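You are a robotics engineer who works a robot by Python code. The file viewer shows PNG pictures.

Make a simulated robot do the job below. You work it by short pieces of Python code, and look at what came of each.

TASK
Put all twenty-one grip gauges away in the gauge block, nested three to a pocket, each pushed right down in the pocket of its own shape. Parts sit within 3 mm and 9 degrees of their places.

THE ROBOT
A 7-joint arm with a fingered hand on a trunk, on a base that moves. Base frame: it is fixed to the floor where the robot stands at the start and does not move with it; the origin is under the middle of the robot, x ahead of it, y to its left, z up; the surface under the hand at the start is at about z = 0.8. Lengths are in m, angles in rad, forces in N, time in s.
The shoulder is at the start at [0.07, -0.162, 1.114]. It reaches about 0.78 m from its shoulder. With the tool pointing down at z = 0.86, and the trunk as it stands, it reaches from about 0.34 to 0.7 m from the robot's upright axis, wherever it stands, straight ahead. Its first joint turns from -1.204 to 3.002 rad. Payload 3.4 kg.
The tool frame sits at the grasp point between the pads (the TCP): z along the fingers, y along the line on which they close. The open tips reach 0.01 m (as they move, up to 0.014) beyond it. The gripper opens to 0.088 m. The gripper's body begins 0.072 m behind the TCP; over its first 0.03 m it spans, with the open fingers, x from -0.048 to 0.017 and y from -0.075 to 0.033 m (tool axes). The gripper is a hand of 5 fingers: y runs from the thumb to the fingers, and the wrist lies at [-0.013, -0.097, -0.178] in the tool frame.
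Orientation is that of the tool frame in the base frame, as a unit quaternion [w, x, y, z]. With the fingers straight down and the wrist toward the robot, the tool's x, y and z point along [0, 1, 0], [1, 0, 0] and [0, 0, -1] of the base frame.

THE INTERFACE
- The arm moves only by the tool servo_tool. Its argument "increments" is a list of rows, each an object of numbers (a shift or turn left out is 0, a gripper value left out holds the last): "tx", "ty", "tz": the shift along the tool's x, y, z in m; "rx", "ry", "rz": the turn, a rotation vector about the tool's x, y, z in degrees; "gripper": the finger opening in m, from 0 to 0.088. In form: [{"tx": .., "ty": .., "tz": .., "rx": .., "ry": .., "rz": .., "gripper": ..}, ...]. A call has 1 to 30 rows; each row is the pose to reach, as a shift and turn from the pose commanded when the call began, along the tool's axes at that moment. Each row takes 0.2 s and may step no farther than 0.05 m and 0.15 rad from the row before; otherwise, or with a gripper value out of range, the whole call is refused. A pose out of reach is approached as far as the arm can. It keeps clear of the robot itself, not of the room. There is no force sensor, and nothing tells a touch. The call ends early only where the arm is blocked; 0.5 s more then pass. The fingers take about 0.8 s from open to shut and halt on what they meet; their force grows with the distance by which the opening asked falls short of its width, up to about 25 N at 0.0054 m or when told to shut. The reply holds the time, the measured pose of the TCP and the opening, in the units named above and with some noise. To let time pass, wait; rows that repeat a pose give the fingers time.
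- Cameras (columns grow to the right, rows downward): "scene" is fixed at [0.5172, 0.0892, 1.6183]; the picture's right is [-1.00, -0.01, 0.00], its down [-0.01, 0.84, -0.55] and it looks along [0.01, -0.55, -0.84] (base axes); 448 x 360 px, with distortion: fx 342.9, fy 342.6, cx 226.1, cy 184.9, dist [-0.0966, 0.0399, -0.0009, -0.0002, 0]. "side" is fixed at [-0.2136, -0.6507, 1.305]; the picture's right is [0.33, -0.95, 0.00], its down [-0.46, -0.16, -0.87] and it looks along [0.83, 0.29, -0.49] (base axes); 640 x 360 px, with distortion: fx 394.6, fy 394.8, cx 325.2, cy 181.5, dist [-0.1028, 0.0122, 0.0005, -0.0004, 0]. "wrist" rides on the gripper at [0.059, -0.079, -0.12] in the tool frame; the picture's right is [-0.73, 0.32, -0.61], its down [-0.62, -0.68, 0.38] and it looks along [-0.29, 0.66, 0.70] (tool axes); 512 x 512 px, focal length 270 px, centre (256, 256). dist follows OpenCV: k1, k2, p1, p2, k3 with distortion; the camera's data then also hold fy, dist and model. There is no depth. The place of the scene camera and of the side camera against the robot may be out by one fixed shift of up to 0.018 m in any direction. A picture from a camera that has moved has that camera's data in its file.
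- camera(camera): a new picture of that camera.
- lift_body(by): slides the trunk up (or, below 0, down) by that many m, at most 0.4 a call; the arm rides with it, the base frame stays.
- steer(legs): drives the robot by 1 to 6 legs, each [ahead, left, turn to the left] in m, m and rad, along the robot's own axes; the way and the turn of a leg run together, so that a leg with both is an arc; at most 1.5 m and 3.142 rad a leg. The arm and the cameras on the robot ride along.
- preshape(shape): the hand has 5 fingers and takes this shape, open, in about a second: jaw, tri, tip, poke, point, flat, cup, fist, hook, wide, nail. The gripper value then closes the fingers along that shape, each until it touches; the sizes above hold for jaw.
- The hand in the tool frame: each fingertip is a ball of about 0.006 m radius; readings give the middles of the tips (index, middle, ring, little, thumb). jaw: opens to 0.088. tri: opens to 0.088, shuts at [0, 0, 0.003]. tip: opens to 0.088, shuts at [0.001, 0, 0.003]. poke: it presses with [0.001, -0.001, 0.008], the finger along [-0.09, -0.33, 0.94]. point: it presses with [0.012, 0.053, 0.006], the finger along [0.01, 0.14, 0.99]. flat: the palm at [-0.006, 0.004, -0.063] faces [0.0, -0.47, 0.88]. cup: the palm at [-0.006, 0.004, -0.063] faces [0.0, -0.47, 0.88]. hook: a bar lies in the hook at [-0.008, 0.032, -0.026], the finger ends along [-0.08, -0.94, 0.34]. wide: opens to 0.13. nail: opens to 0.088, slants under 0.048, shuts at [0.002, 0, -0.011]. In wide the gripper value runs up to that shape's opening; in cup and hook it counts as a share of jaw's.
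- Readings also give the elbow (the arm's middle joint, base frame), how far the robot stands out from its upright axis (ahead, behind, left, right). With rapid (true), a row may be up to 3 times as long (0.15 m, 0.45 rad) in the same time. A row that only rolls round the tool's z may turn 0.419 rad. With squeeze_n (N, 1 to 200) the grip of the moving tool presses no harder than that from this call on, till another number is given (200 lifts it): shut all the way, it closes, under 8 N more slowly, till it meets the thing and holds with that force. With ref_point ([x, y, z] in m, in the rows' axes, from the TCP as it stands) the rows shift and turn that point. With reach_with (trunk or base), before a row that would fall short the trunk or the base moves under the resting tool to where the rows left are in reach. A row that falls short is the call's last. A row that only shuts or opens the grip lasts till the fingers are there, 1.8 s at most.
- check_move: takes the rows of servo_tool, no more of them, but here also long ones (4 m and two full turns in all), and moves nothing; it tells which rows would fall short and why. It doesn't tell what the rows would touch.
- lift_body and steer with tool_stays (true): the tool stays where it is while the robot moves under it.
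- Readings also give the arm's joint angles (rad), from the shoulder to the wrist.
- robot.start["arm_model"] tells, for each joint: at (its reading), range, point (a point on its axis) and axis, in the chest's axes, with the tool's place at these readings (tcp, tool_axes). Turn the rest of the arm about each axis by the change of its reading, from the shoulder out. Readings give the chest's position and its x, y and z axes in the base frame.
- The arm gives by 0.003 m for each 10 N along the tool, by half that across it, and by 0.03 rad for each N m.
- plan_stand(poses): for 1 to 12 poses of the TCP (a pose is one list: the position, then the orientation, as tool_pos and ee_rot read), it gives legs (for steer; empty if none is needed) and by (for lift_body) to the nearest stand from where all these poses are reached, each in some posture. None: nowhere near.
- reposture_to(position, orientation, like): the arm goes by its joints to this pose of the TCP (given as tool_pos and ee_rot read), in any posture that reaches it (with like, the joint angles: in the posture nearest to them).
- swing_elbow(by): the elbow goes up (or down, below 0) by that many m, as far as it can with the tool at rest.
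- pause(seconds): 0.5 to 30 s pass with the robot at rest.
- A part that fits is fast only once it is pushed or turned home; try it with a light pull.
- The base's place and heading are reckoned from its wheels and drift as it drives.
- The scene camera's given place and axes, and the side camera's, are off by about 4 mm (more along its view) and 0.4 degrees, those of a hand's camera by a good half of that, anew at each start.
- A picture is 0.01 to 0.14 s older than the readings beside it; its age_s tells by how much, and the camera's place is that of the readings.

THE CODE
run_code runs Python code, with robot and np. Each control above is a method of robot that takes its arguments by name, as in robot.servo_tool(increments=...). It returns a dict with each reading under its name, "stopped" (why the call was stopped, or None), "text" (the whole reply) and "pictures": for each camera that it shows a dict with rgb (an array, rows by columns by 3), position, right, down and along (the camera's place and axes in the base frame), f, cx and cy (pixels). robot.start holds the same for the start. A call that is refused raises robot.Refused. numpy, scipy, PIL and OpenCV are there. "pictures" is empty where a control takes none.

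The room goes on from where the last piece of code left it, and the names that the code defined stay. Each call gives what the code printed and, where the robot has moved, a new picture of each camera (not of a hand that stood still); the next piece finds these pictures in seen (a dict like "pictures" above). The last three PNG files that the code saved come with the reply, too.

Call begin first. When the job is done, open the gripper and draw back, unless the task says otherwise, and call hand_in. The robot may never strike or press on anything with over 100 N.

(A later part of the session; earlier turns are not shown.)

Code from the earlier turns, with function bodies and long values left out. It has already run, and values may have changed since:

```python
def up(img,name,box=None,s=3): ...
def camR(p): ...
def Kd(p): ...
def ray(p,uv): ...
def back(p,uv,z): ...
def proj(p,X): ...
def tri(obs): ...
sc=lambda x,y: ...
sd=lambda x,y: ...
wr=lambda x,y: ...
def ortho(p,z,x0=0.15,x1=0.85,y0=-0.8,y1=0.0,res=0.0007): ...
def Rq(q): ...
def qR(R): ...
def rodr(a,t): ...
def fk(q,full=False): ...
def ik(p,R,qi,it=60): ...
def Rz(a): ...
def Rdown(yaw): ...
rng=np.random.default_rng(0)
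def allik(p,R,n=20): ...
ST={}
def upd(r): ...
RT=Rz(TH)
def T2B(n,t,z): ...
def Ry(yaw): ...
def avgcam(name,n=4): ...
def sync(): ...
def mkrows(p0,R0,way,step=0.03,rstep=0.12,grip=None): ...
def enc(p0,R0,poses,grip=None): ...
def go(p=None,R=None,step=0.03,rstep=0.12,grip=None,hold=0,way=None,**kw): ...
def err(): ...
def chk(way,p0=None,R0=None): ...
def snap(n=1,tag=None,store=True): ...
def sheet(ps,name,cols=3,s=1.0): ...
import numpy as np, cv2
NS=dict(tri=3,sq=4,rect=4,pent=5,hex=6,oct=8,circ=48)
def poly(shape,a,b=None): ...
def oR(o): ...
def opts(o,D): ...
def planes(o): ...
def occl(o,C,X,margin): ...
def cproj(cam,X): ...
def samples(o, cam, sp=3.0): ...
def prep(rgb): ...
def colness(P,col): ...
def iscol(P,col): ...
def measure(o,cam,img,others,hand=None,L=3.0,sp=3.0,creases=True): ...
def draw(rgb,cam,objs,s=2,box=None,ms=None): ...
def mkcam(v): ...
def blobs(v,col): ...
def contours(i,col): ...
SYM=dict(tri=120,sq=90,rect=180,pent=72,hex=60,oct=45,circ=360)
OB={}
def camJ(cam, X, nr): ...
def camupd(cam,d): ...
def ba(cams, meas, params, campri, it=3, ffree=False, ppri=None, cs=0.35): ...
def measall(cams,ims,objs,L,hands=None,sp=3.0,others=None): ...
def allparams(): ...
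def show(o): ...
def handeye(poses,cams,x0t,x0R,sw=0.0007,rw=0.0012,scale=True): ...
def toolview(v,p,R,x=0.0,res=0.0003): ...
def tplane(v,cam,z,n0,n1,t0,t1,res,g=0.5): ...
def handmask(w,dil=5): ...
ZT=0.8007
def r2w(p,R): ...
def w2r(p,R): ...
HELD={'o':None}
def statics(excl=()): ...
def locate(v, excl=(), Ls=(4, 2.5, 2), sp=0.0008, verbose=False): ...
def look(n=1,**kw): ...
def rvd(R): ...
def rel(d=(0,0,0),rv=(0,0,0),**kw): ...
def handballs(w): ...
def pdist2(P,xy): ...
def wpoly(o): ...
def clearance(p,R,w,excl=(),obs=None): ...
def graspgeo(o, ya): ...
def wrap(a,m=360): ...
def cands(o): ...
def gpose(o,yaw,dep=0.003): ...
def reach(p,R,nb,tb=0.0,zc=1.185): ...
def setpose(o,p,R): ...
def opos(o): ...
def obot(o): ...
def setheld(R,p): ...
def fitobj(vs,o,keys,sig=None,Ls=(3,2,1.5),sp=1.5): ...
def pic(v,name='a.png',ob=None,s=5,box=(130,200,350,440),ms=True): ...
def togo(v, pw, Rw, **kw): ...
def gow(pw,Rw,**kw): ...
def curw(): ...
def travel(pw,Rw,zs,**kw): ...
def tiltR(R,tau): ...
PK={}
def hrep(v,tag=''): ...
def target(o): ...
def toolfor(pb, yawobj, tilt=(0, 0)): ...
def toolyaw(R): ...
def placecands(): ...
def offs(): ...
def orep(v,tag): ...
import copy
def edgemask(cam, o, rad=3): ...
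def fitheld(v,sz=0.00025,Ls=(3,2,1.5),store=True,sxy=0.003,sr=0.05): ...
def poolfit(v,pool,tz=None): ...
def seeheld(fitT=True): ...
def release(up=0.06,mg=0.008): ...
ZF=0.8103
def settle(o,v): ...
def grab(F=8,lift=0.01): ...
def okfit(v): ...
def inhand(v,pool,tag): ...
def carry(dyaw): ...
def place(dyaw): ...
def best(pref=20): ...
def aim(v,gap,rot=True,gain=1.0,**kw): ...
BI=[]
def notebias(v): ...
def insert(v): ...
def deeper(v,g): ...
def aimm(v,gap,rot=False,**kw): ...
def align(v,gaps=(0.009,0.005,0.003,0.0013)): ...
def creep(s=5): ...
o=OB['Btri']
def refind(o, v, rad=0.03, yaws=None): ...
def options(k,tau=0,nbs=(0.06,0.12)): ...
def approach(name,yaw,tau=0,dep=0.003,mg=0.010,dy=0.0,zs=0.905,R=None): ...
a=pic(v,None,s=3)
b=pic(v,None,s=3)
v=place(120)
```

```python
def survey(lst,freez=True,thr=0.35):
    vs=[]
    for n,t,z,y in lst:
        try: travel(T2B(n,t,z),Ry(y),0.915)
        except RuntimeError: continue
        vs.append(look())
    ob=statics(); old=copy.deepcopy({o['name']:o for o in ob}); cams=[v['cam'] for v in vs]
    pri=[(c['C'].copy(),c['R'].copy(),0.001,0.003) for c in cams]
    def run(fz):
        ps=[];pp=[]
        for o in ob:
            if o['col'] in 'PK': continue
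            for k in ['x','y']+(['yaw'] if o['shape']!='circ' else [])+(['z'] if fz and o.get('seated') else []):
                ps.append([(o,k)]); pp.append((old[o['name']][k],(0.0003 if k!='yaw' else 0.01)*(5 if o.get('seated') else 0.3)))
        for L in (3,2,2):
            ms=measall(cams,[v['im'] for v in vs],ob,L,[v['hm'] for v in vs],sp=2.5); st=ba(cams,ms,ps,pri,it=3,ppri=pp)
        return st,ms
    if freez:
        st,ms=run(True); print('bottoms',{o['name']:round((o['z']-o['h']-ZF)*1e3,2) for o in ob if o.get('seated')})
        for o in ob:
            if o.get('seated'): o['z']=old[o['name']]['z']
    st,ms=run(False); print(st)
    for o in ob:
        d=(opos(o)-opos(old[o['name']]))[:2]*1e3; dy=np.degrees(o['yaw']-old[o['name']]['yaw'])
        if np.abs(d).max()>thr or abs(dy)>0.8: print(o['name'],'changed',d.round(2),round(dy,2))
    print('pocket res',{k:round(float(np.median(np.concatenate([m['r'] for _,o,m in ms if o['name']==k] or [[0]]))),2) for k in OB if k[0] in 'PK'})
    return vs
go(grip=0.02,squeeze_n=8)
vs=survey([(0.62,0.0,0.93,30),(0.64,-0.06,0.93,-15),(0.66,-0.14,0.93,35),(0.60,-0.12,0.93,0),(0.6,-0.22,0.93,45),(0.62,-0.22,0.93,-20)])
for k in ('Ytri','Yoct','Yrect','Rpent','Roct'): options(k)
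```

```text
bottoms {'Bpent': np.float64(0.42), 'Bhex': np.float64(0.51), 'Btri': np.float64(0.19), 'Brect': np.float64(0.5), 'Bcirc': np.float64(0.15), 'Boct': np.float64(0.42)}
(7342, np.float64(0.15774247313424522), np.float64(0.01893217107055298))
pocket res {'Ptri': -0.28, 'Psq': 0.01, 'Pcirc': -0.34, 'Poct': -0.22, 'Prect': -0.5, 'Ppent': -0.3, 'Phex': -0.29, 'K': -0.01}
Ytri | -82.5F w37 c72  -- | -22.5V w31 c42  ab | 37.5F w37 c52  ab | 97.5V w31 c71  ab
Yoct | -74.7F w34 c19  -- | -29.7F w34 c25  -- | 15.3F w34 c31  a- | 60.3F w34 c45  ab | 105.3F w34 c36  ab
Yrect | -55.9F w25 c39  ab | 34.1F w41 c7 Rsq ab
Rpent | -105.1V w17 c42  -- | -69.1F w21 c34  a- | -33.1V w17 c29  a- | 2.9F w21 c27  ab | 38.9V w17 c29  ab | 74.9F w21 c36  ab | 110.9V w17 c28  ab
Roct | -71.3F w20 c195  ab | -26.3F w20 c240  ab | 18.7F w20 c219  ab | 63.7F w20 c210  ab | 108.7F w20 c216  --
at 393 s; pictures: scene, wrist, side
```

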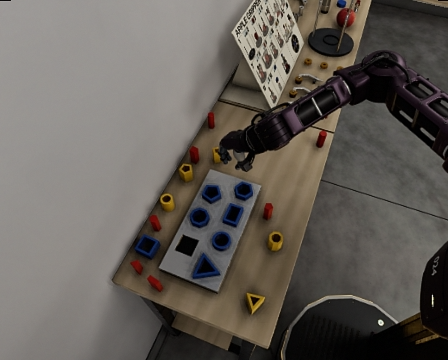

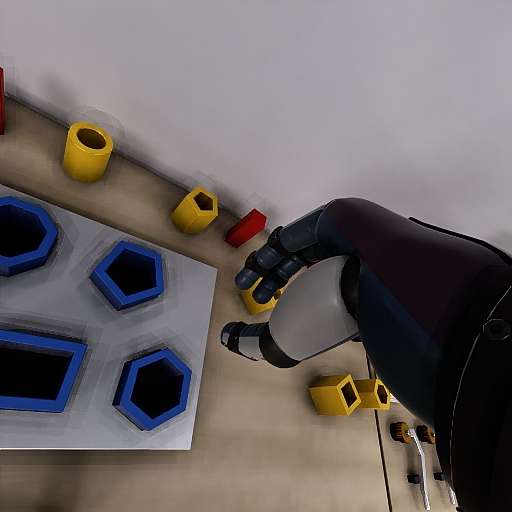

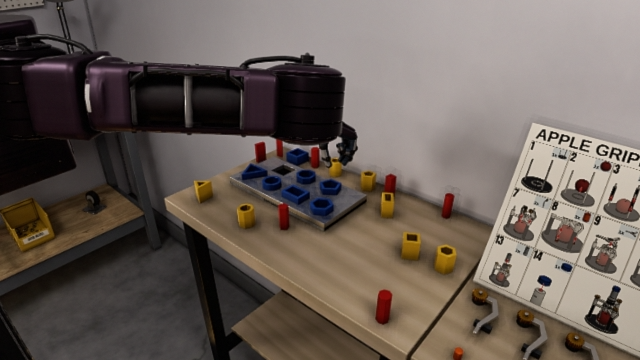

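```python
ZF=0.8107
for o in OB.values():
    if o.get('seated'): o['z']=ZF+o['h']; P=OB['P'+o['shape']]; P['a']+=0.0002; 
OB['Prect']['b']+=0.0002
v=approach('Yoct',15.3,dep=0.002); v=grab(); v=creep(3); v=place(best(20)); print(ST['q'],ST['r']['elbow'])
```

```text
Yoct width 34.0 clear 31.0 Rpent
loc 743 0.13 [0.1 0.7 0.2] part (224, 224, 0.17, 0.04) [ 0.11 -0.16  0.  ] 0.63
[[-0.9, -0.6, 29.3], [1.6, 1.8, 17.0], [-0.3, -1.5, 0.2], [-0.2, -0.7, 1.0], [-0.1, 0.4, 0.3]]
closed 0.0288 [[0.0062, 0.0207, 0.0027], [-0.0069, 0.0214, 0.0028], [0.0002, -0.0225, 0.0034]]
closed fit (208, 208, 0.16, 0.05) moved [ 0.24 -0.21  0.02] [1.01 0.29 0.08] | t [-0.63  0.36 -1.86] tilt [1.01 0.29] bot z 0.8004 w 0.0298
lifted fit (206, 207, 0.15, 0.07) moved [-0.06  0.04  0.08] [ 0.03 -0.01  0.13] | t [-0.59  0.29 -1.94] tilt [1.03 0.25] bot z 0.8090 w 0.0298
wait fit (208, 209, 0.15, 0.06) moved [-0.21  0.08  0.08] [-1.29  0.1  -0.46] | t [-0.53  0.07 -2.02] tilt [-0.25  0.35] bot z 0.8090 w 0.0291
[(-90.1, 270, 13, 'Bpent'), (-45.1, 315, 26, 'Bpent'), (-0.1, 0, 31, 'Brect'), (44.9, 45, 31, 'Bpent'), (89.9, 90, 23, 'Bpent')]
high (163, 166, 0.12, 0.1) bot [-0.4  -0.44 39.55] [-0.61  0.17  0.04] [ 0.1 -0.6  0. ]
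target (136, 141, 0.12, 0.02) [-0.1995  0.2234  0.    ]
mid (183, 184, 0.15, 0.1) bot [-0.07 -0.62 39.48] [0.19 0.14 0.06] [ 0.3  0.3 -2.3]
low (164, 170, 0.1, 0.12) bot [-0.35 -0.33 39.54] [-0.04  0.12  0.  ] [-0.2 -0.2 -2. ]
pooled ((510, np.float64(0.2947662840616331), np.float64(0.11960784313725491)), array([-0.3824, -0.4452, 39.7306])) [-0.57 -0.38 -1.89]
[[0.4, -0.6, 9.2], [-0.2, 0.3, 4.8], [0.6, -0.1, 2.8], [1.1, -0.3, 1.0], [-0.4, 0.5, 1.2], [0.5, -0.2, 1.3]]
aligned off [ 0.46 -0.16  1.32] yaw -0.23 tilt [-0.18 -0.07] fit (132, 134, 0.18, 0.11) inhand [ 0.   -0.18  0.16] [-0.8 -0.1  0.4] loc 954 0.17
in off [-0.15 -0.5  -2.89] yaw -0.26 tilt [-0.16 -0.07] fit (125, 127, 0.21, 0.16) inhand [ 0.14 -0.57  0.32] [0.7 0.1 0.4] loc 962 0.17
in off [ 0.72 -0.64 -5.37] yaw -0.25 tilt [-0.16 -0.07] fit (117, 118, 0.19, 0.18) inhand [ 0.15 -0.61  0.34] [0.7 0.3 0.4] loc 930 0.18
in off [ -0.76  -1.01 -13.73] yaw -0.30 tilt [-0.17 -0.08] fit (104, 104, 0.22, 0.13) inhand [ 0.18 -0.67  0.29] [ 1.4 -0.   0.3] loc 932 0.19
in off [ -0.07  -1.13 -22.25] yaw -0.27 tilt [-0.19 -0.09] fit (89, 91, 0.21, 0.16) inhand [-0.21 -0.1   0.  ] [ 0.9 -0.2 -0.3] loc 915 0.19
in off [ -0.6   -1.07 -25.22] yaw -0.29 tilt [-0.19 -0.09] fit (84, 86, 0.23, 0.12) inhand [-0.12 -0.71  0.11] [ 1.3 -0.   0. ] loc 888 0.18
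press off [ -0.33  -0.38 -28.43] yaw -0.24 tilt [-0.23 -0.13] fit (77, 79, 0.15, 0.03) inhand [ 0.07 -0.33  0.32] [0.1 0.1 0. ] loc 886 0.19
  floor at -27.48
seated Yoct (128, 129, 0.07, 0.0) off [-0.28 -0.45 13.86] bottom 0.8104 yaw -0.21
  at floor: off pocket [-0.36 -0.99] (127, 129, 0.08, 0.0)
[ 1.482  0.559 -1.778  1.553  0.857 -1.021  1.239] [0.2679, -0.427, 1.154]
at 435 s; pictures: scene, wrist, side, a.png
```

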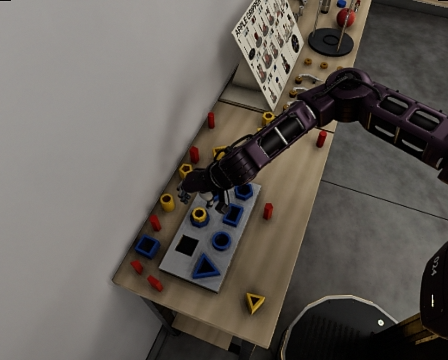

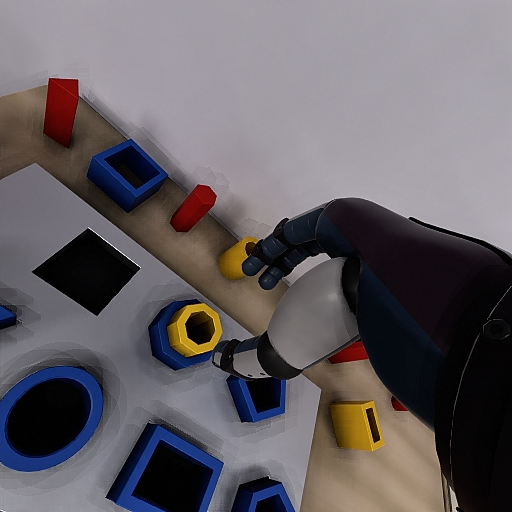

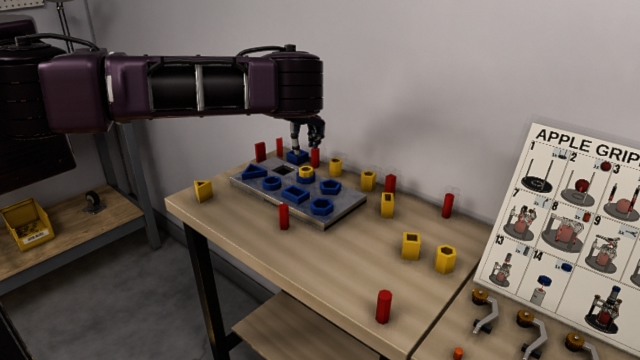

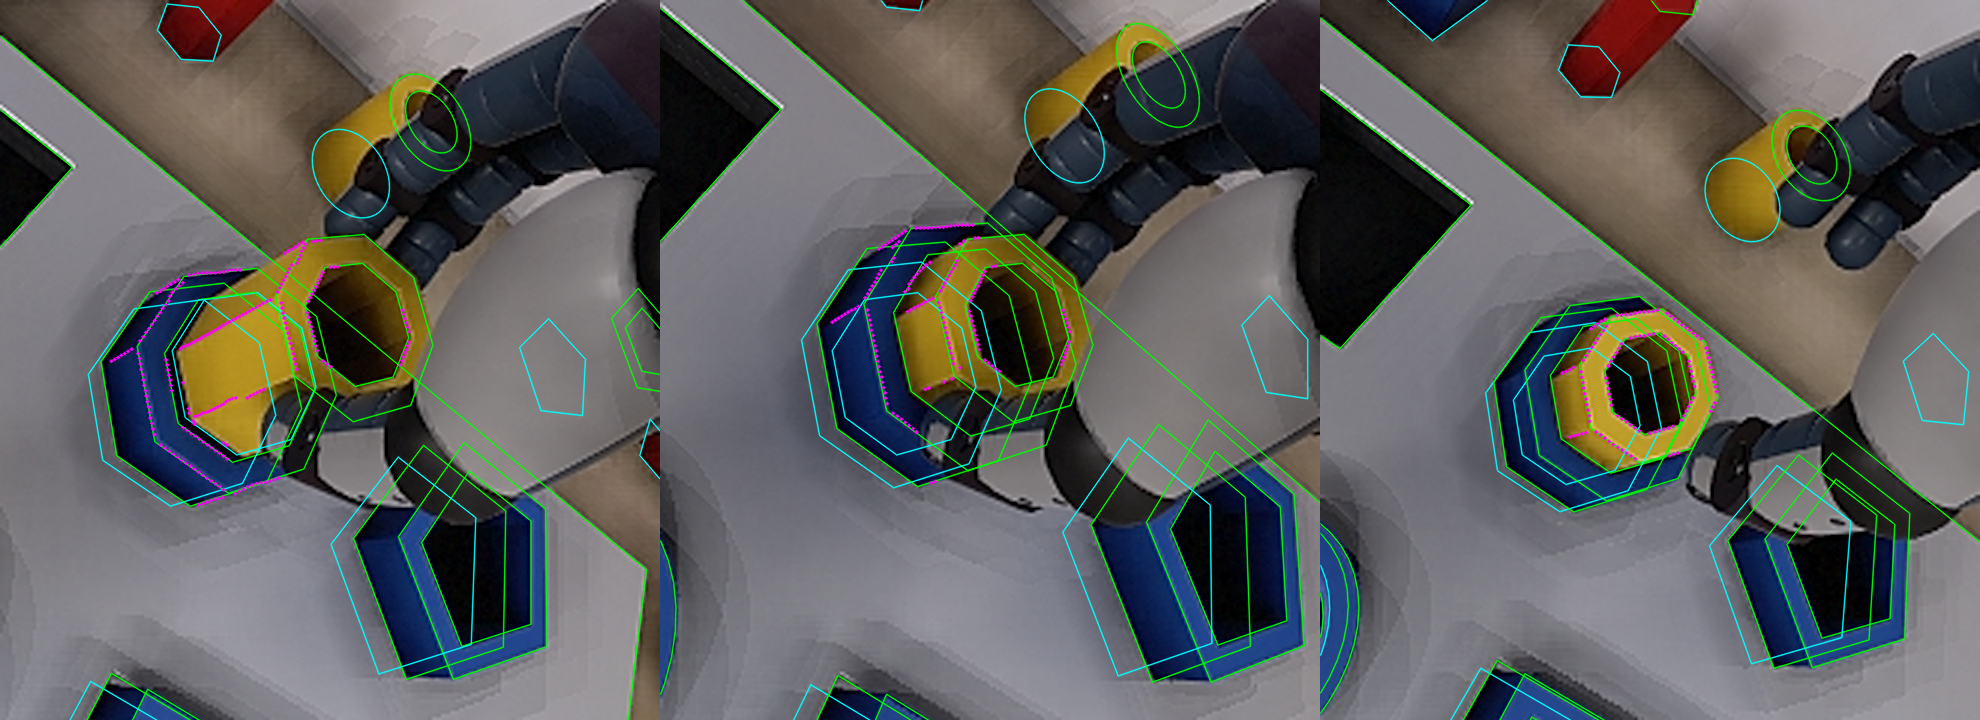

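```python
v=approach('Yrect',-55.9,dep=0.002); v=grab(lift=0.006)
def jitter(n=6,tag=''):
    L=[]
    for i in range(n):
        rel((0,0,0.001*(-1)**i)); v=look(); fitheld(v,store=False); L.append(np.r_[v['hb']*1e3,v['hr'],v['grip']*1e3])
    print(tag);print(np.array(L).round(2)); return v
v=jitter(7,'F8')
go(grip=0.0,squeeze_n=15,hold=2); v=jitter(7,'F15'); pic(v)
```

```text
Yrect width 25.0 clear 38.3 K
loc 307 0.20 [ 0.2 -0.3  0.7] part (241, 246, 0.16, 0.0) [0.01 0.14 0.  ] 0.14
[[-1.3, -0.8, 30.1], [-0.6, 0.7, 16.1], [0.5, 1.2, -0.6], [-0.6, -0.4, -0.2], [-0.0, -0.5, -0.2]]
closed 0.0213 [[0.0072, 0.0167, 0.0027], [-0.0065, 0.0157, 0.0025], [0.0, -0.0174, 0.0013]]
closed fit (186, 217, 0.11, 0.01) moved [-0.15  0.54  0.  ] [-0.14 -0.17 -0.44] | t [ 0.2  -1.08 -2.19] tilt [-0.14 -0.17] bot z 0.8004 w 0.0206
lifted fit (207, 219, 0.08, 0.01) moved [ 0.31  0.24 -0.03] [0.9  0.6  1.07] | t [ 0.56 -1.25 -2.16] tilt [0.76 0.43] bot z 0.8059 w 0.0188
F8
[[ 0.26 -1.93 39.48  0.02 -0.01 -0.01 18.8 ]
 [ 0.25 -1.93 39.47  0.01 -0.   -0.01 18.8 ]
 [ 0.26 -1.94 39.47  0.02  0.01  0.   18.8 ]
 [-0.08 -1.78 39.46 -0.67  0.82 -1.87 18.9 ]
 [-0.09 -1.79 39.46 -0.66  0.83 -1.89 18.9 ]
 [-0.39 -1.85 39.49 -0.63  0.86 -1.03 18.9 ]
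 [-0.39 -1.87 39.46 -0.64  0.87 -1.02 18.9 ]]
F15
[[-0.59 -1.48 39.47 -0.72  0.52 -0.4  18.5 ]
 [-0.6  -1.49 39.45 -0.73  0.54 -0.4  18.5 ]
 [-0.59 -1.49 39.45 -0.73  0.53 -0.39 18.5 ]
 [-0.58 -1.49 39.46 -0.72  0.51 -0.37 18.5 ]
 [-0.59 -1.48 39.46 -0.73  0.52 -0.38 18.5 ]
 [-0.59 -1.48 39.45 -0.73  0.53 -0.37 18.5 ]
 [-0.66 -1.34 39.44 -0.78  0.13 -2.24 18.8 ]]
at 464 s; pictures: scene, wrist, side, a.png
```

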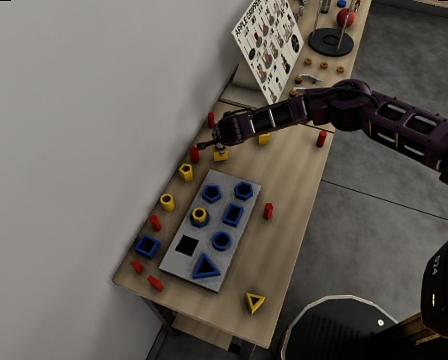

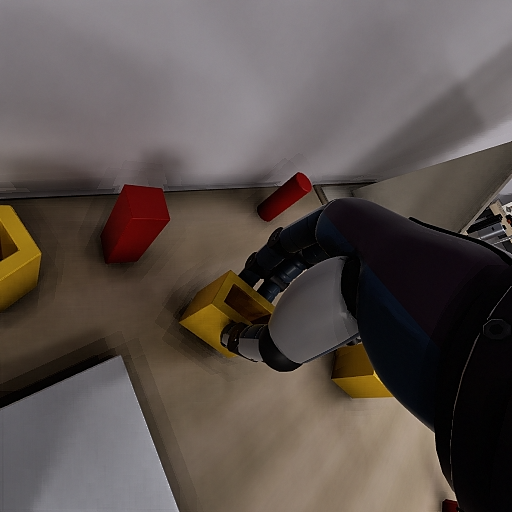

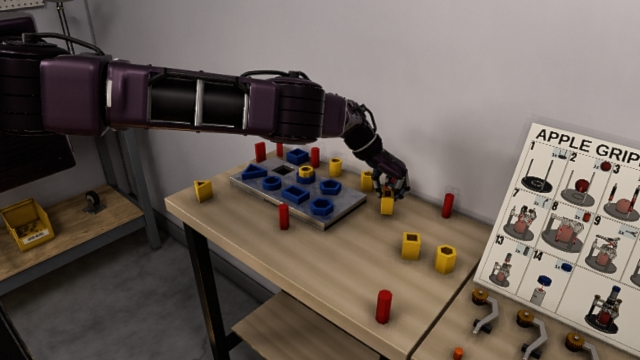

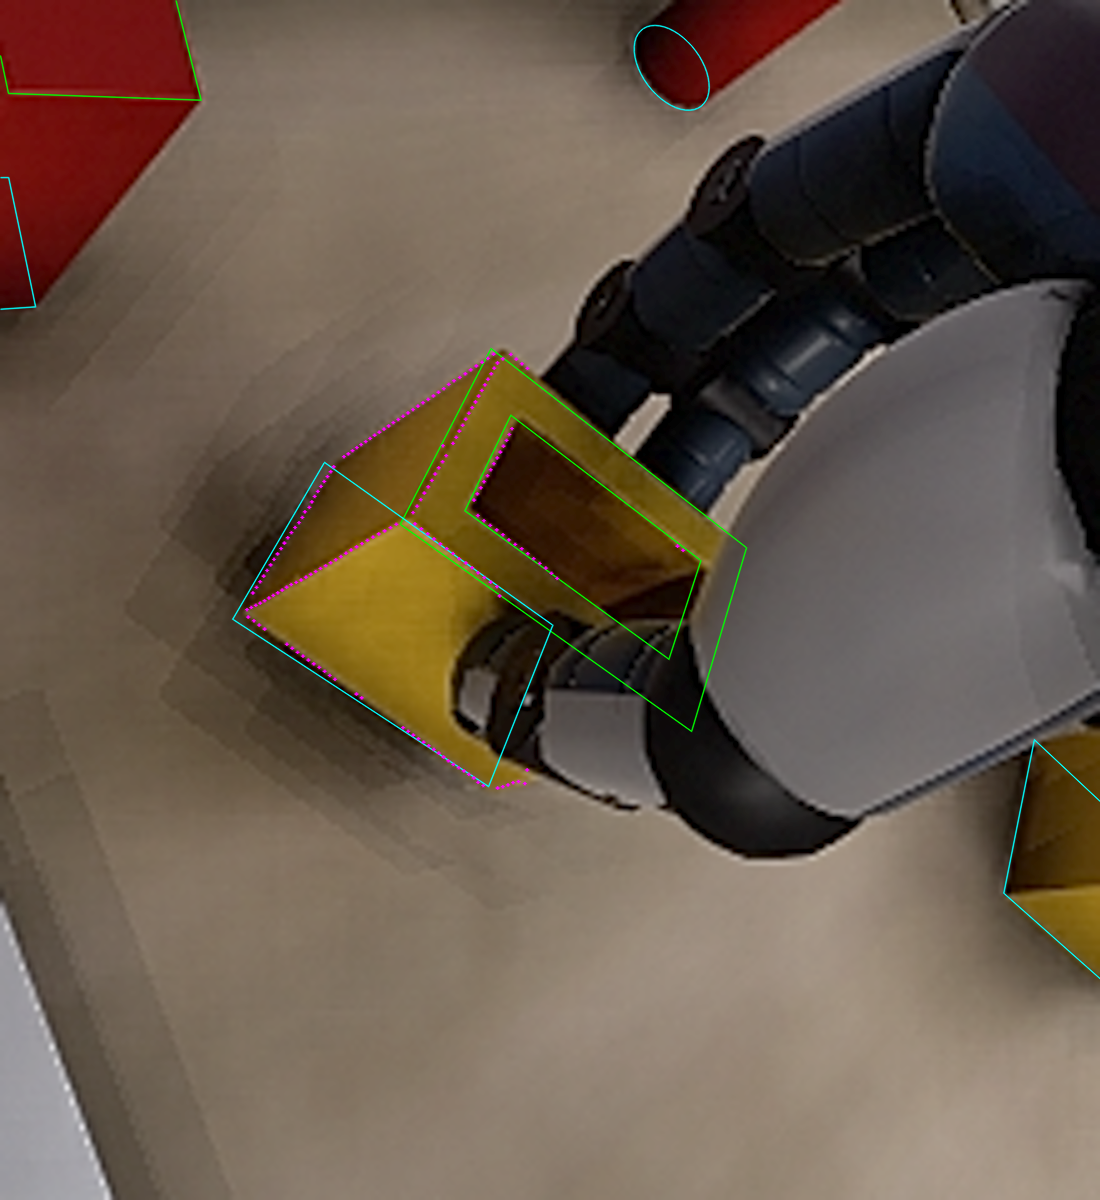

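```python
go(grip=0.0175,squeeze_n=200,hold=2); v=look(); fitheld(v); hrep(v); v=jitter(16,'fixed .0175')
```

```text
fit (205, 220, 0.07, 0.02) moved [-0.26  0.19 -0.03] [-0.43 -0.57 -0.59] | t [ 0.36 -1.49 -2.13] tilt [ 0.34 -0.15] bot z 0.8098 w 0.0176
fixed .0175
[[-0.05 -1.91 39.51  0.24  0.73  0.38 19.1 ]
 [ 0.5  -1.85 39.53 -0.65 -0.23 -0.65 19.2 ]
 [ 0.62 -1.81 39.49  0.02 -0.41 -1.09 19.9 ]
 [-0.04 -2.48 39.55 -0.06  0.64  0.93 17.9 ]
 [-0.5  -2.27 39.51  0.13  1.13  0.32 18.8 ]
 [-0.37 -1.99 39.54 -0.25  1.23 -1.44 18.3 ]
 [ 0.43 -2.33 39.53  0.59  0.04 -0.29 18.9 ]
 [ 0.12 -2.26 39.55 -0.35  0.4   0.5  18.3 ]
 [-0.77 -2.04 39.5   0.13  1.74 -0.28 19.2 ]
 [ 0.66 -2.58 39.57  0.44 -0.02 -0.19 18.6 ]
 [-0.04 -2.2  39.47  0.45  0.65 -0.41 20.2 ]
 [ 0.04 -2.34 39.53  0.31  0.79 -0.25 18.7 ]
 [ 0.58 -2.09 39.52  0.27 -0.06 -0.02 18.7 ]
 [ 0.59 -2.1  39.52  0.28 -0.07 -0.02 18.7 ]
 [ 0.57 -2.1  39.51  0.26 -0.05 -0.05 18.7 ]
 [ 0.11 -2.25 39.53  0.57  0.79 -0.5  18.7 ]]
at 484 s; pictures: scene, wrist, side
```

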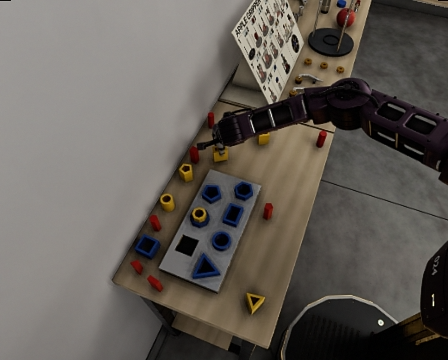

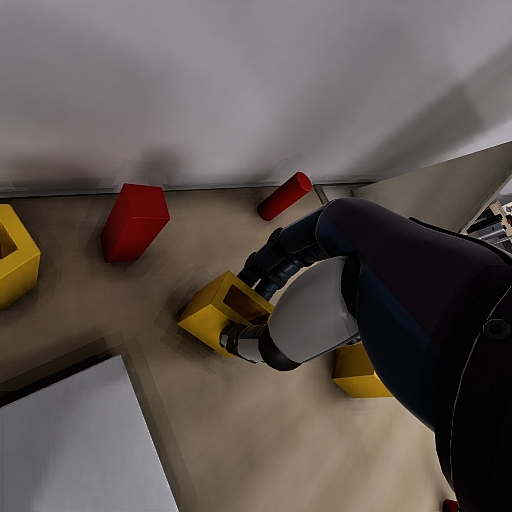

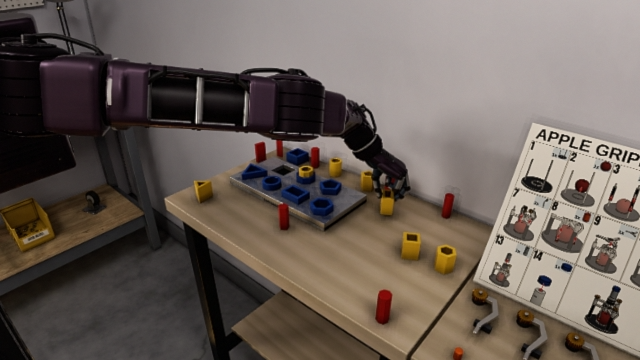

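```python
go(grip=0.0,squeeze_n=6,hold=2); v=look(); fitheld(v); hrep(v); v=jitter(6,'F6')
def seeheld(inside=False):
    o=HELD['o'];T=target(o); v=look()
    cur=(HELD['t'].copy(),HELD['R'].copy()); HELD['t'],HELD['R']=HELD['ref']
    if inside:
        fitheld(v,store=False,sz=0.0004,sxy=0.0005,sr=0.012)
        if T['col']!='P':
            st,ms=fitobj(v,T,['x','y','yaw'],dict(x=.0001,y=.0001,yaw=.002),Ls=(2,1.5)); v['hms']=v['hms']+ms
    else: fitheld(v,store=True,sz=0.0001,sxy=0.0004,sr=0.01)
    return v
def align(v,gaps=(0.008,0.004,0.0025,0.0013)):
    BI.clear(); notebias(v); log=[]; HELD['ref']=(HELD['t'].copy(),HELD['R'].copy())
    for i,g in enumerate(list(gaps)+[0.0021,0.0013,0.0021,0.0013,0.0021,0.0013]):
        e,dy,tl=offs(); rot=abs(dy)>(0.6 if HELD['o']['col']=='B' else 1.0) or np.abs(tl).max()>0.6
        aimm(v,g,rot=rot,step=0.005); v=notebias(seeheld()); log.append(offs()[0].round(1).tolist()); e,dy,tl=offs()
        if i>=len(gaps)-1 and np.hypot(*e[:2])<0.55 and abs(dy)<1.3: break
    print(log); orep(v,'aligned'); HELD['ref']=(HELD['t'].copy(),HELD['R'].copy()); return v
def insert(v):
    o=HELD['o'];T=target(o); full=ZF-T['z']
    for g in (-0.0015,-0.0045):
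        aimm(v,g,step=0.0015); v=seeheld(True); orep(v,'in'); e=offs()[0]
        if e[2]-g*1e3>1.7 or np.abs(v['hd']).max()>1.3 or np.abs(v['hr'][:2]).max()>3 or v['hst'] is None:
            print('BLOCKED?'); pic(v); return v,False
    return deeper(v,-0.0045)
def deeper(v,g):
    o=HELD['o'];T=target(o); full=ZF-T['z']
    while g>full+0.0025:
        g=max(g-0.009,full+0.0015); aimm(v,g,step=0.003); v=seeheld(True); orep(v,'in'); e=offs()[0]
        if e[2]-g*1e3>2.0 or np.abs(v['hd']).max()>2 or np.abs(v['hr'][:2]).max()>4:
            print('BLOCKED?'); pic(v); return v,False
    aimm(v,full-0.002,step=0.002); v=seeheld(True); orep(v,'press'); print('  floor at %.2f'%(full*1e3))
    rel((0,0,0.0012))
    return v,True
v=place(best(0)); print(ST['q'],ST['r']['elbow'])
```

```text
fit (210, 219, 0.07, 0.01) moved [-0.1  -0.11 -0.08] [ 0.59  1.14 -0.61] | t [ 0.23 -1.41 -2.05] tilt [0.91 0.97] bot z 0.8092 w 0.0189
F6
[[-0.45 -2.28 39.62  0.04 -0.   -0.   18.9 ]
 [-0.68 -1.89 39.63 -0.82  0.01  0.64 18.2 ]
 [-0.66 -1.9  39.64 -0.8  -0.02  0.68 18.2 ]
 [-0.67 -1.9  39.63 -0.8   0.    0.66 18.2 ]
 [-0.67 -1.9  39.64 -0.8  -0.01  0.66 18.2 ]
 [-0.65 -1.91 39.63 -0.79 -0.02  0.64 18.2 ]]
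[(0.3, 0, 25, 'Boct')]
high (185, 191, 0.1, 0.08) bot [-0.54 -1.95 39.59] [-0.29  0.18 -0.04] [-0.6 -0.8  0.3]
target (181, 183, 0.1, 0.02) [0.0144 0.0632 0.    ]
mid (189, 195, 0.1, 0.07) bot [-0.53 -1.94 39.61] [ 0.01  0.02 -0.01] [-0.  0. -0.]
low (191, 197, 0.1, 0.08) bot [-0.54 -1.95 39.58] [0.   0.02 0.02] [-0.   0.  -0.1]
pooled ((565, np.float64(0.10813356974561787), np.float64(0.07787610619469026)), array([-0.511 , -1.9934, 39.4634])) [ 0.36 -1.82 -2.14]
[[0.5, 1.4, 7.9], [-0.0, 1.4, 4.1], [-0.2, 0.1, 2.5], [0.3, -0.6, 1.6], [-0.3, -0.9, 1.9], [-0.1, -0.3, 2.3]]
aligned off [-0.09 -0.27  2.28] yaw 0.20 tilt [-0.26  0.39] fit (148, 151, 0.1, 0.08) inhand [0.51 0.1  0.03] [0.6 0.9 0. ] loc 1049 0.18
in off [ 0.54  0.46 -1.98] yaw 0.14 tilt [-0.24  0.39] fit (121, 123, 0.1, 0.1) inhand [0.02 0.01 0.06] [-0.2 -0.  -0. ] loc 1042 0.18
in off [ 1.    1.07 -5.07] yaw 0.11 tilt [-0.24  0.4 ] fit (126, 127, 0.1, 0.09) inhand [0.   0.01 0.04] [-0.5  0.2  0. ] loc 1058 0.18
in off [ -0.4    0.41 -13.8 ] yaw 0.13 tilt [-0.24  0.39] fit (103, 105, 0.1, 0.09) inhand [-0.01  0.41 -0.09] [-0.2 -0.3 -1.3] loc 1032 0.19
in off [  0.43   0.92 -22.29] yaw 0.12 tilt [-0.23  0.39] fit (95, 96, 0.14, 0.0) inhand [ 0.06  0.14 -0.09] [-0.6  0.3 -0.1] loc 1032 0.19
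in off [  0.03   0.19 -26.08] yaw 0.15 tilt [-0.22  0.39] fit (87, 88, 0.11, 0.02) inhand [ 0.07  0.11 -0.08] [-0.2  0.4  0.2] loc 1006 0.20
press off [  0.23   0.05 -27.85] yaw 0.17 tilt [-0.25  0.27] fit (85, 86, 0.14, 0.0) inhand [ 0.03 -0.19  0.16] [-0.  -0.2 -0.1] loc 1008 0.19
  floor at -27.48
seated Yrect (161, 162, 0.06, 0.0) off [-0.14  0.27 14.23] bottom 0.8108 yaw 0.26
  at floor: off pocket [0.76 0.58] (160, 162, 0.06, 0.0)
[ 1.503  0.791 -1.852  1.95   0.705 -1.101  1.456] [0.2102, -0.4697, 1.1619]
at 517 s; pictures: scene, wrist, side, a.png
```

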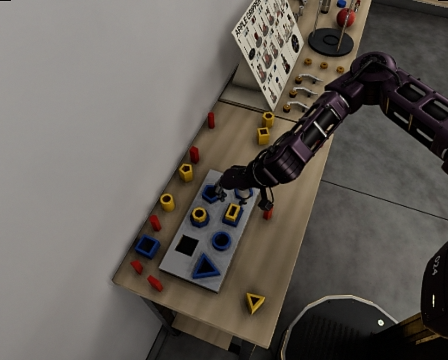

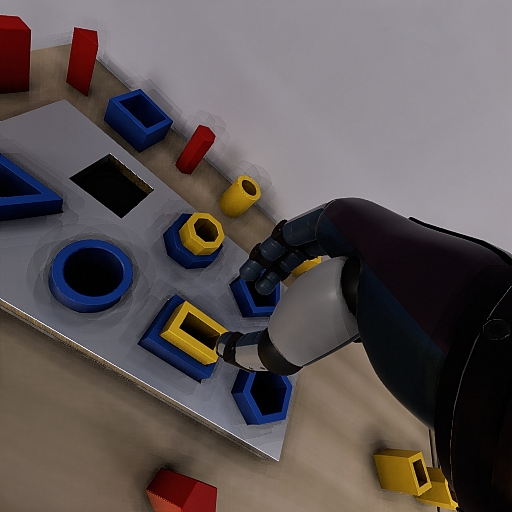

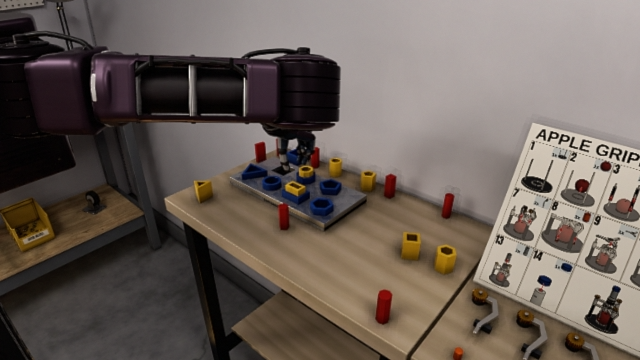

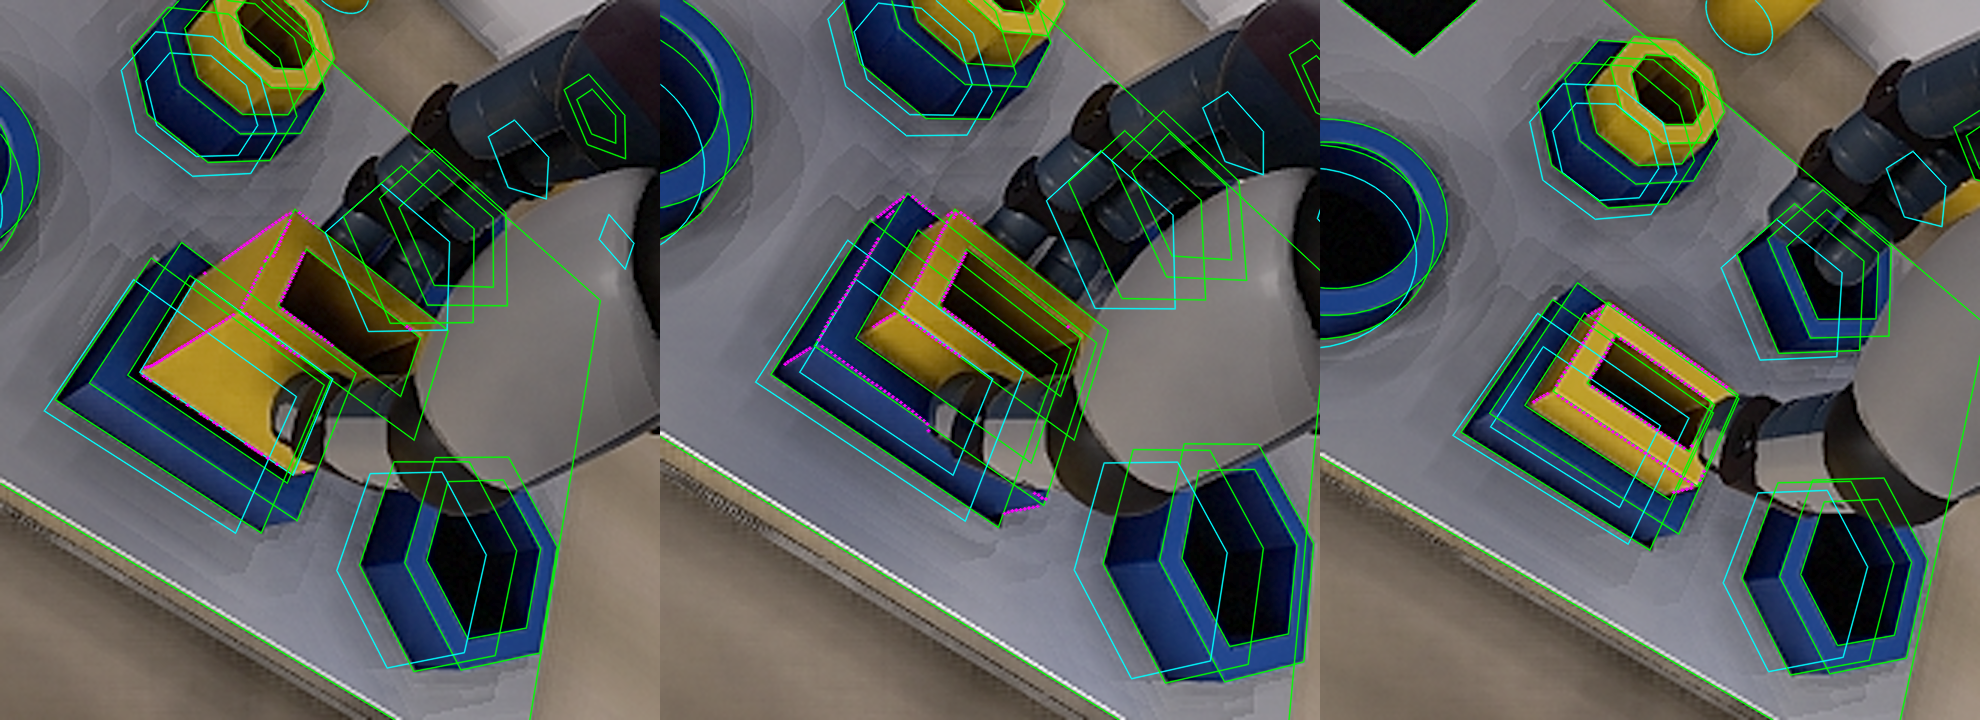

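```python
def aimm(v,gap,rot=False,**kw):
    o=HELD['o'];T=target(o); b=obot(o); tg=np.array([T['x'],T['y'],T['z']+gap])
    if gap<-0.008:
        P=OB['P'+o['shape']]; tg[:2]=[P['x'],P['y']]
    p,R=toolfor(tg,o['yaw']-np.radians(offs()[1]))
    if not rot: R=v['wR']; p=v['wp']+tg-b
    bias=0.55*np.mean(BI[-7:],0)+0.45*BI[-1]
    rel(p-bias-curw()[0],rvd(R@v['wR'].T),**kw)
v=approach('Ytri',-22.5,dep=0.002); a=pic(v,None,s=3); v=grab(F=6,lift=0.005); b=pic(v,None,s=3); v=creep(10); sheet([a,b,pic(v,None,s=3)],'a.png'); print(v['tips'][[0,1,4]],placecands(),ST['q'])
```

```text
Ytri width 31.0 clear 42.1 K
loc 544 0.10 [0.8 0.7 0.7] part (171, 171, 0.13, 0.01) [0.03 0.08 0.  ] -0.48
[[-0.2, 0.1, 30.6], [0.2, -0.3, 15.6], [-1.8, -0.3, 0.1], [0.6, -0.0, 0.5]]
closed 0.0244 [[0.0081, 0.0138, 0.0046], [-0.0069, 0.0182, 0.0029], [-0.0004, -0.0241, 0.0026]]
closed fit (118, 122, 0.06, 0.02) moved [-1.22 -0.17  0.01] [ 0.29 -0.28 -0.13] | t [-1.38 -4.24 -1.5 ] tilt [ 0.29 -0.28] bot z 0.8004 w 0.0217
lifted fit (125, 131, 0.09, 0.02) moved [ 0.07 -0.12  0.04] [ 0.28  0.7  -0.2 ] | t [-1.42 -4.11 -1.54] tilt [0.55 0.39] bot z 0.8049 w 0.0228
wait fit (225, 238, 0.16, 0.02) moved [-0.44  0.1   0.07] [ 1.39 -2.43 -0.1 ] | t [-1.65 -4.5  -1.61] tilt [ 1.95 -2.04] bot z 0.8050 w 0.0236
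[[ 0.0085  0.0134  0.0033]
 [-0.0069  0.0182  0.0029]
 [ 0.0001 -0.022   0.0035]] [(np.float64(-59.9), 240, 23, 'Bcirc'), (np.float64(60.1), 0, 35, 'Bcirc')] [ 1.663 -0.145 -2.279  1.894  1.019 -1.407  2.635]
at 540 s; pictures: scene, wrist, side, a.png
```

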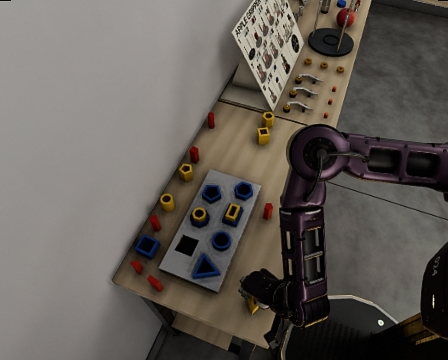

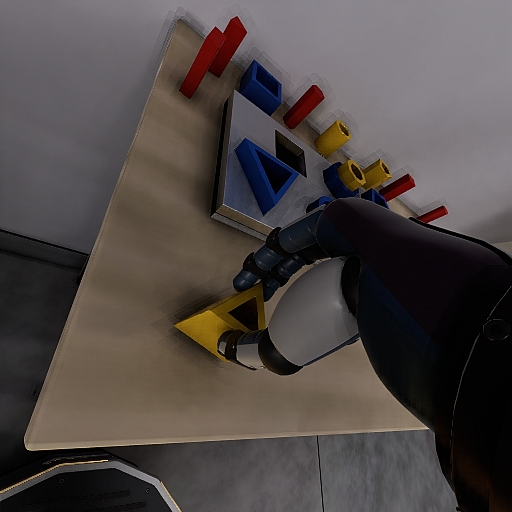

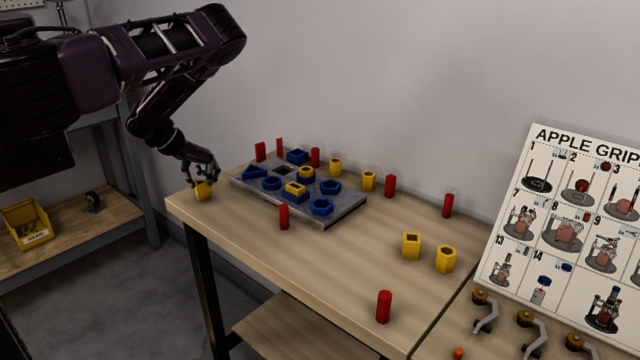

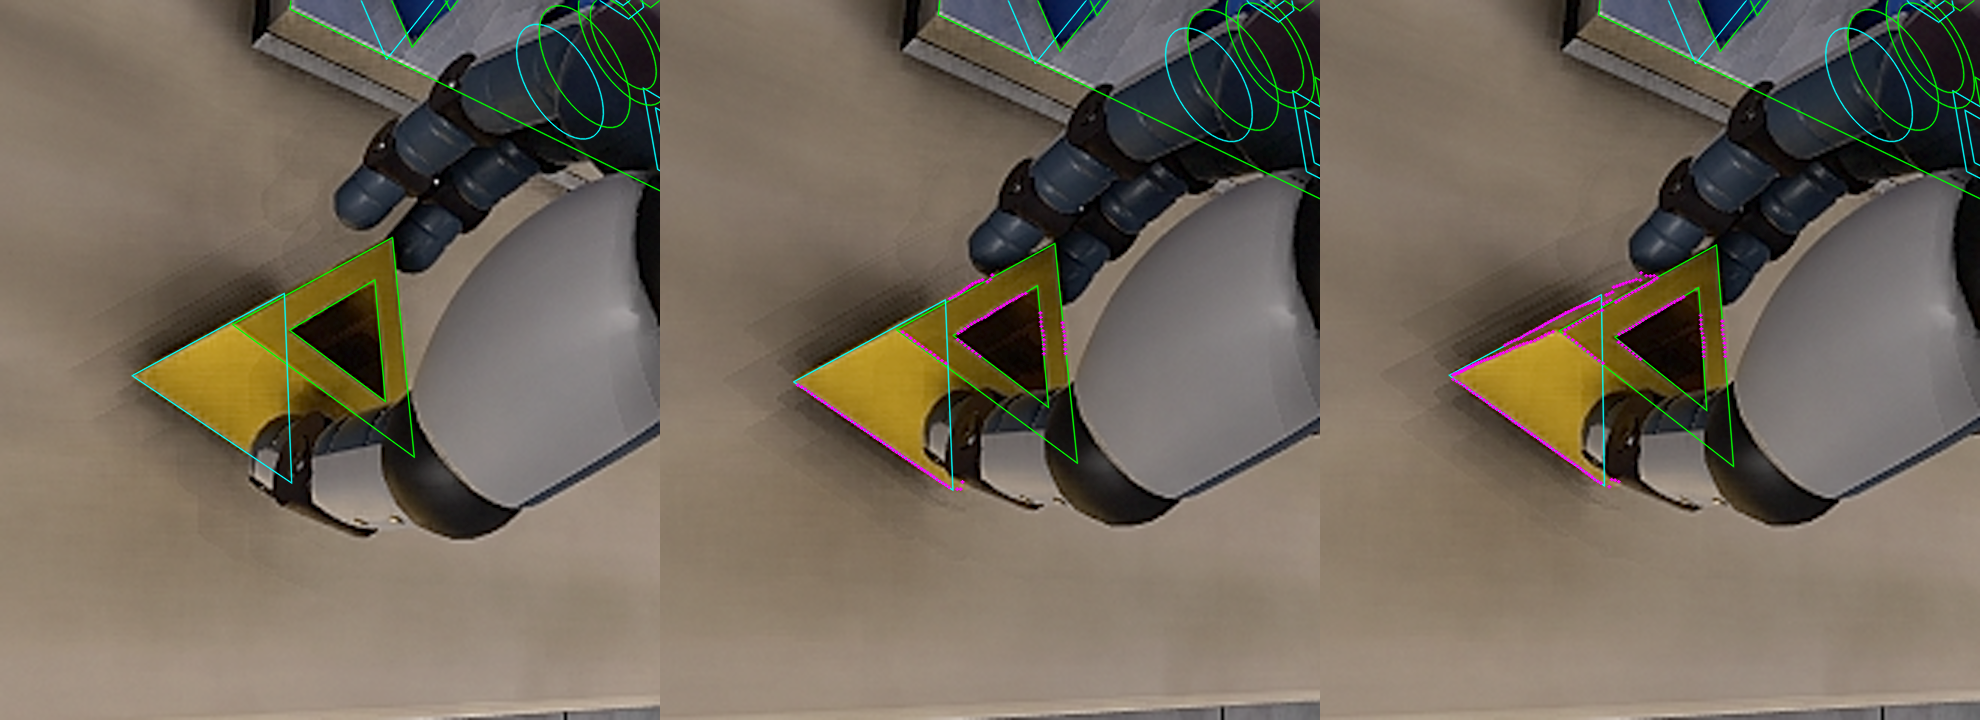

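```python
for i in range(6):
    upd(robot.pause(seconds=3)); v=look(); fitheld(v,Ls=(5,3,2,1.5)); hrep(v,'wait')
pic(v)
```

```text
wait fit (216, 230, 0.16, 0.0) moved [ 0.06 -0.19  0.05] [-0.85  0.47  0.71] | t [-1.74 -4.32 -1.66] tilt [ 1.12 -1.56] bot z 0.8050 w 0.0225
wait fit (217, 230, 0.16, 0.0) moved [-0.02  0.05  0.05] [-0.06 -0.01  0.02] | t [-1.71 -4.37 -1.71] tilt [ 1.06 -1.58] bot z 0.8050 w 0.0225
wait fit (212, 226, 0.16, 0.0) moved [0.09 0.17 0.05] [-0.55 -0.15 -0.52] | t [-1.53 -4.42 -1.77] tilt [ 0.5  -1.74] bot z 0.8051 w 0.0221
wait fit (210, 226, 0.15, 0.0) moved [-0.01  0.07  0.07] [-0.04 -0.05 -0.03] | t [-1.49 -4.48 -1.84] tilt [ 0.47 -1.78] bot z 0.8052 w 0.0221
wait fit (126, 129, 0.07, 0.02) moved [ 0.14 -0.53  0.04] [ 0.36  1.95 -0.08] | t [-1.77 -4.01 -1.87] tilt [0.82 0.17] bot z 0.8052 w 0.0239
wait fit (121, 129, 0.07, 0.02) moved [-0.18  0.07  0.07] [-0.08  0.09  1.18] | t [-1.84 -4.19 -1.95] tilt [0.72 0.28] bot z 0.8052 w 0.0230
at 561 s; pictures: scene, wrist, side, a.png
```

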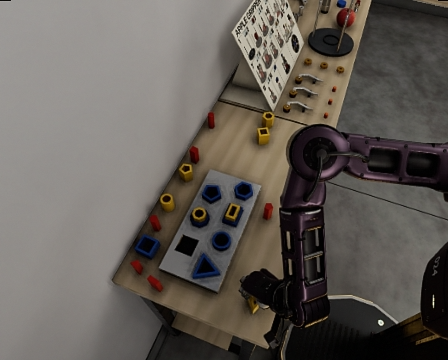

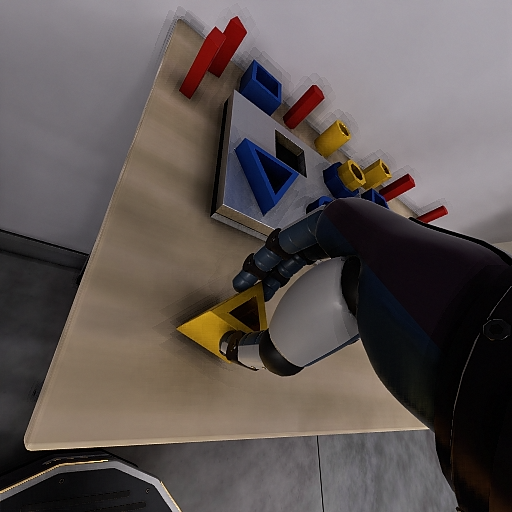

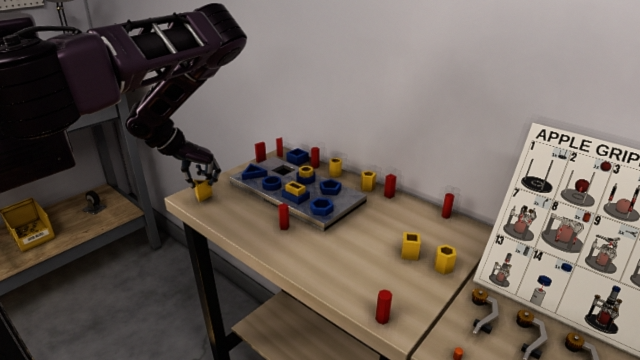

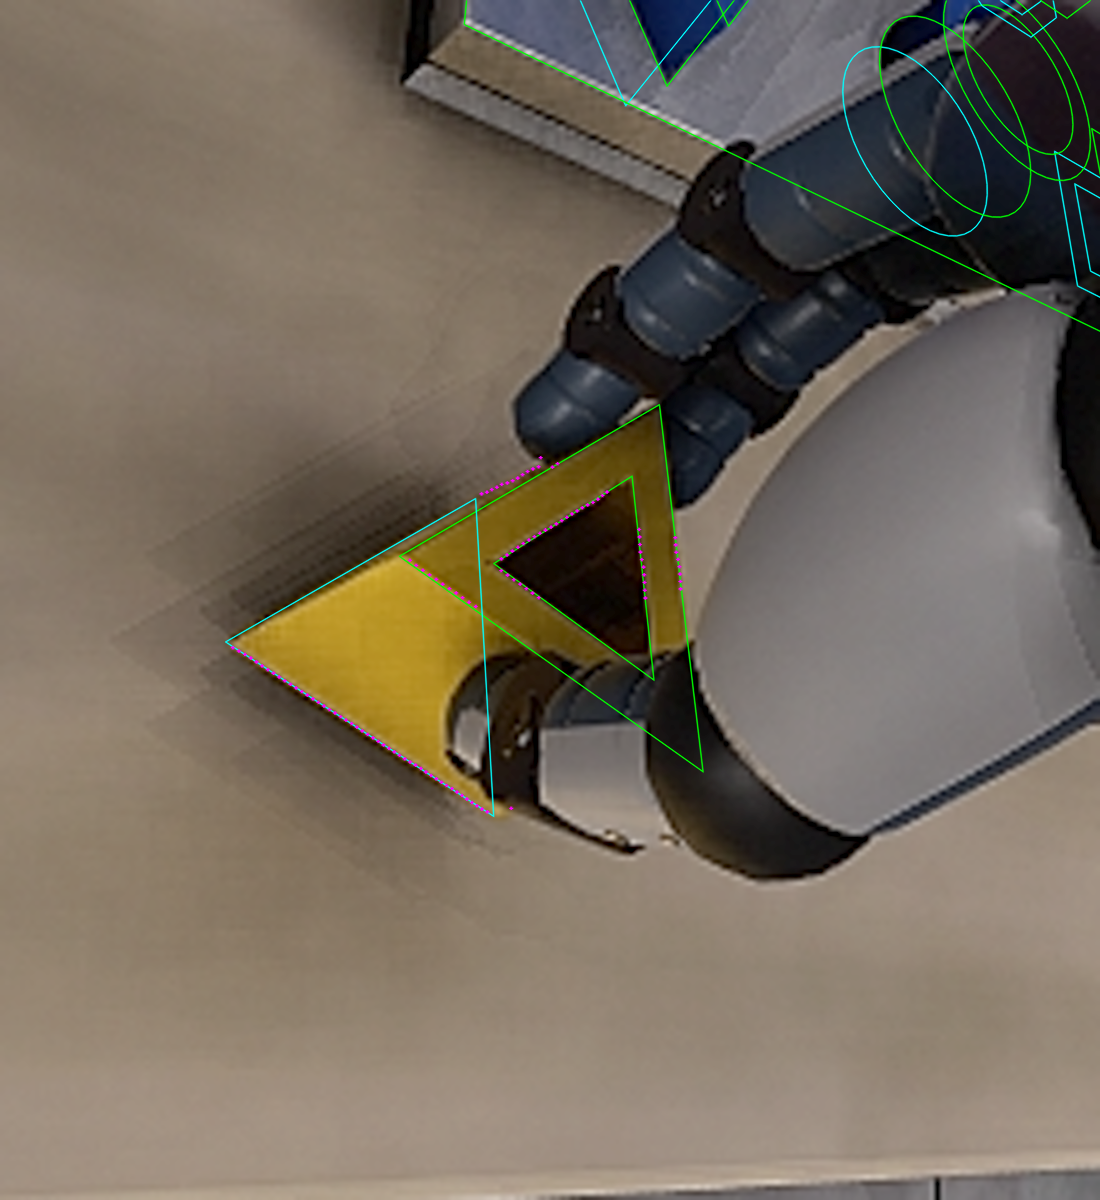

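```python
src=open('vis.py').read()
src=src.replace("""        elif front[k] and not circ and min(fd[k],fd[kp])*L[k]*ppm>3:
            m=o['h']*ppm*np.linalg.norm(Cl[:2])/dist
            if m>5:
                for hf in np.linspace(2/m,1-2/m,max(2,int(m/sp))): out.append([0,k,0,hf,0,1,2])""","""        elif front[k] and not circ:
            m=o['h']*ppm*np.linalg.norm(Cl[:2])/dist
            kd=2 if min(fd[k]*L[k],fd[kp]*L[kp])*ppm>3 else 7
            if m>5:
                for hf in np.linspace(2/m,1-2/m,max(2,int(m/sp))): out.append([0,k,0,hf,0,1,kd])""")
src=src.replace("""        m=kind==2; sc[m]""","""        m=kind==7; sc[m]=np.where(ci|co,mag,0)[m]
        m=kind==2; sc[m]""").replace("*np.where(kind==4,0.5,1)","*np.where(kind==4,0.5,1)*np.where(kind==7,0.6,1)")
open('vis.py','w').write(src); exec(src)
for i in range(3):
    fitheld(v,Ls=(3,2,1.5),sz=0.0001); hrep(v,'refit'); print(v['hb']*1e3)
up((255*(v['rgb']/255.)**0.7).astype(np.uint8),'b.png',(165,270,285,375),9)
pic(v,box=(165,270,285,375),s=9);
```

```text
refit fit (151, 159, 0.08, 0.01) moved [0.03 0.01 0.02] [-0.02  0.07 -0.07] | t [-1.81 -4.17 -1.96] tilt [0.71 0.35] bot z 0.8053 w 0.0230
[-1.3714 -4.7251 39.6485]
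refit fit (152, 160, 0.08, 0.02) moved [-0.    0.02  0.01] [-0.02 -0.   -0.  ] | t [-1.8  -4.19 -1.98] tilt [0.69 0.34] bot z 0.8053 w 0.0230
[-1.3685 -4.7298 39.6338]
refit fit (152, 160, 0.08, 0.02) moved [-0.    0.01  0.01] [-0.01 -0.    0.  ] | t [-1.8  -4.2  -1.99] tilt [0.68 0.34] bot z 0.8053 w 0.0230
[-1.365  -4.7349 39.619 ]
at 561 s; pictures: b.png, a.png
```

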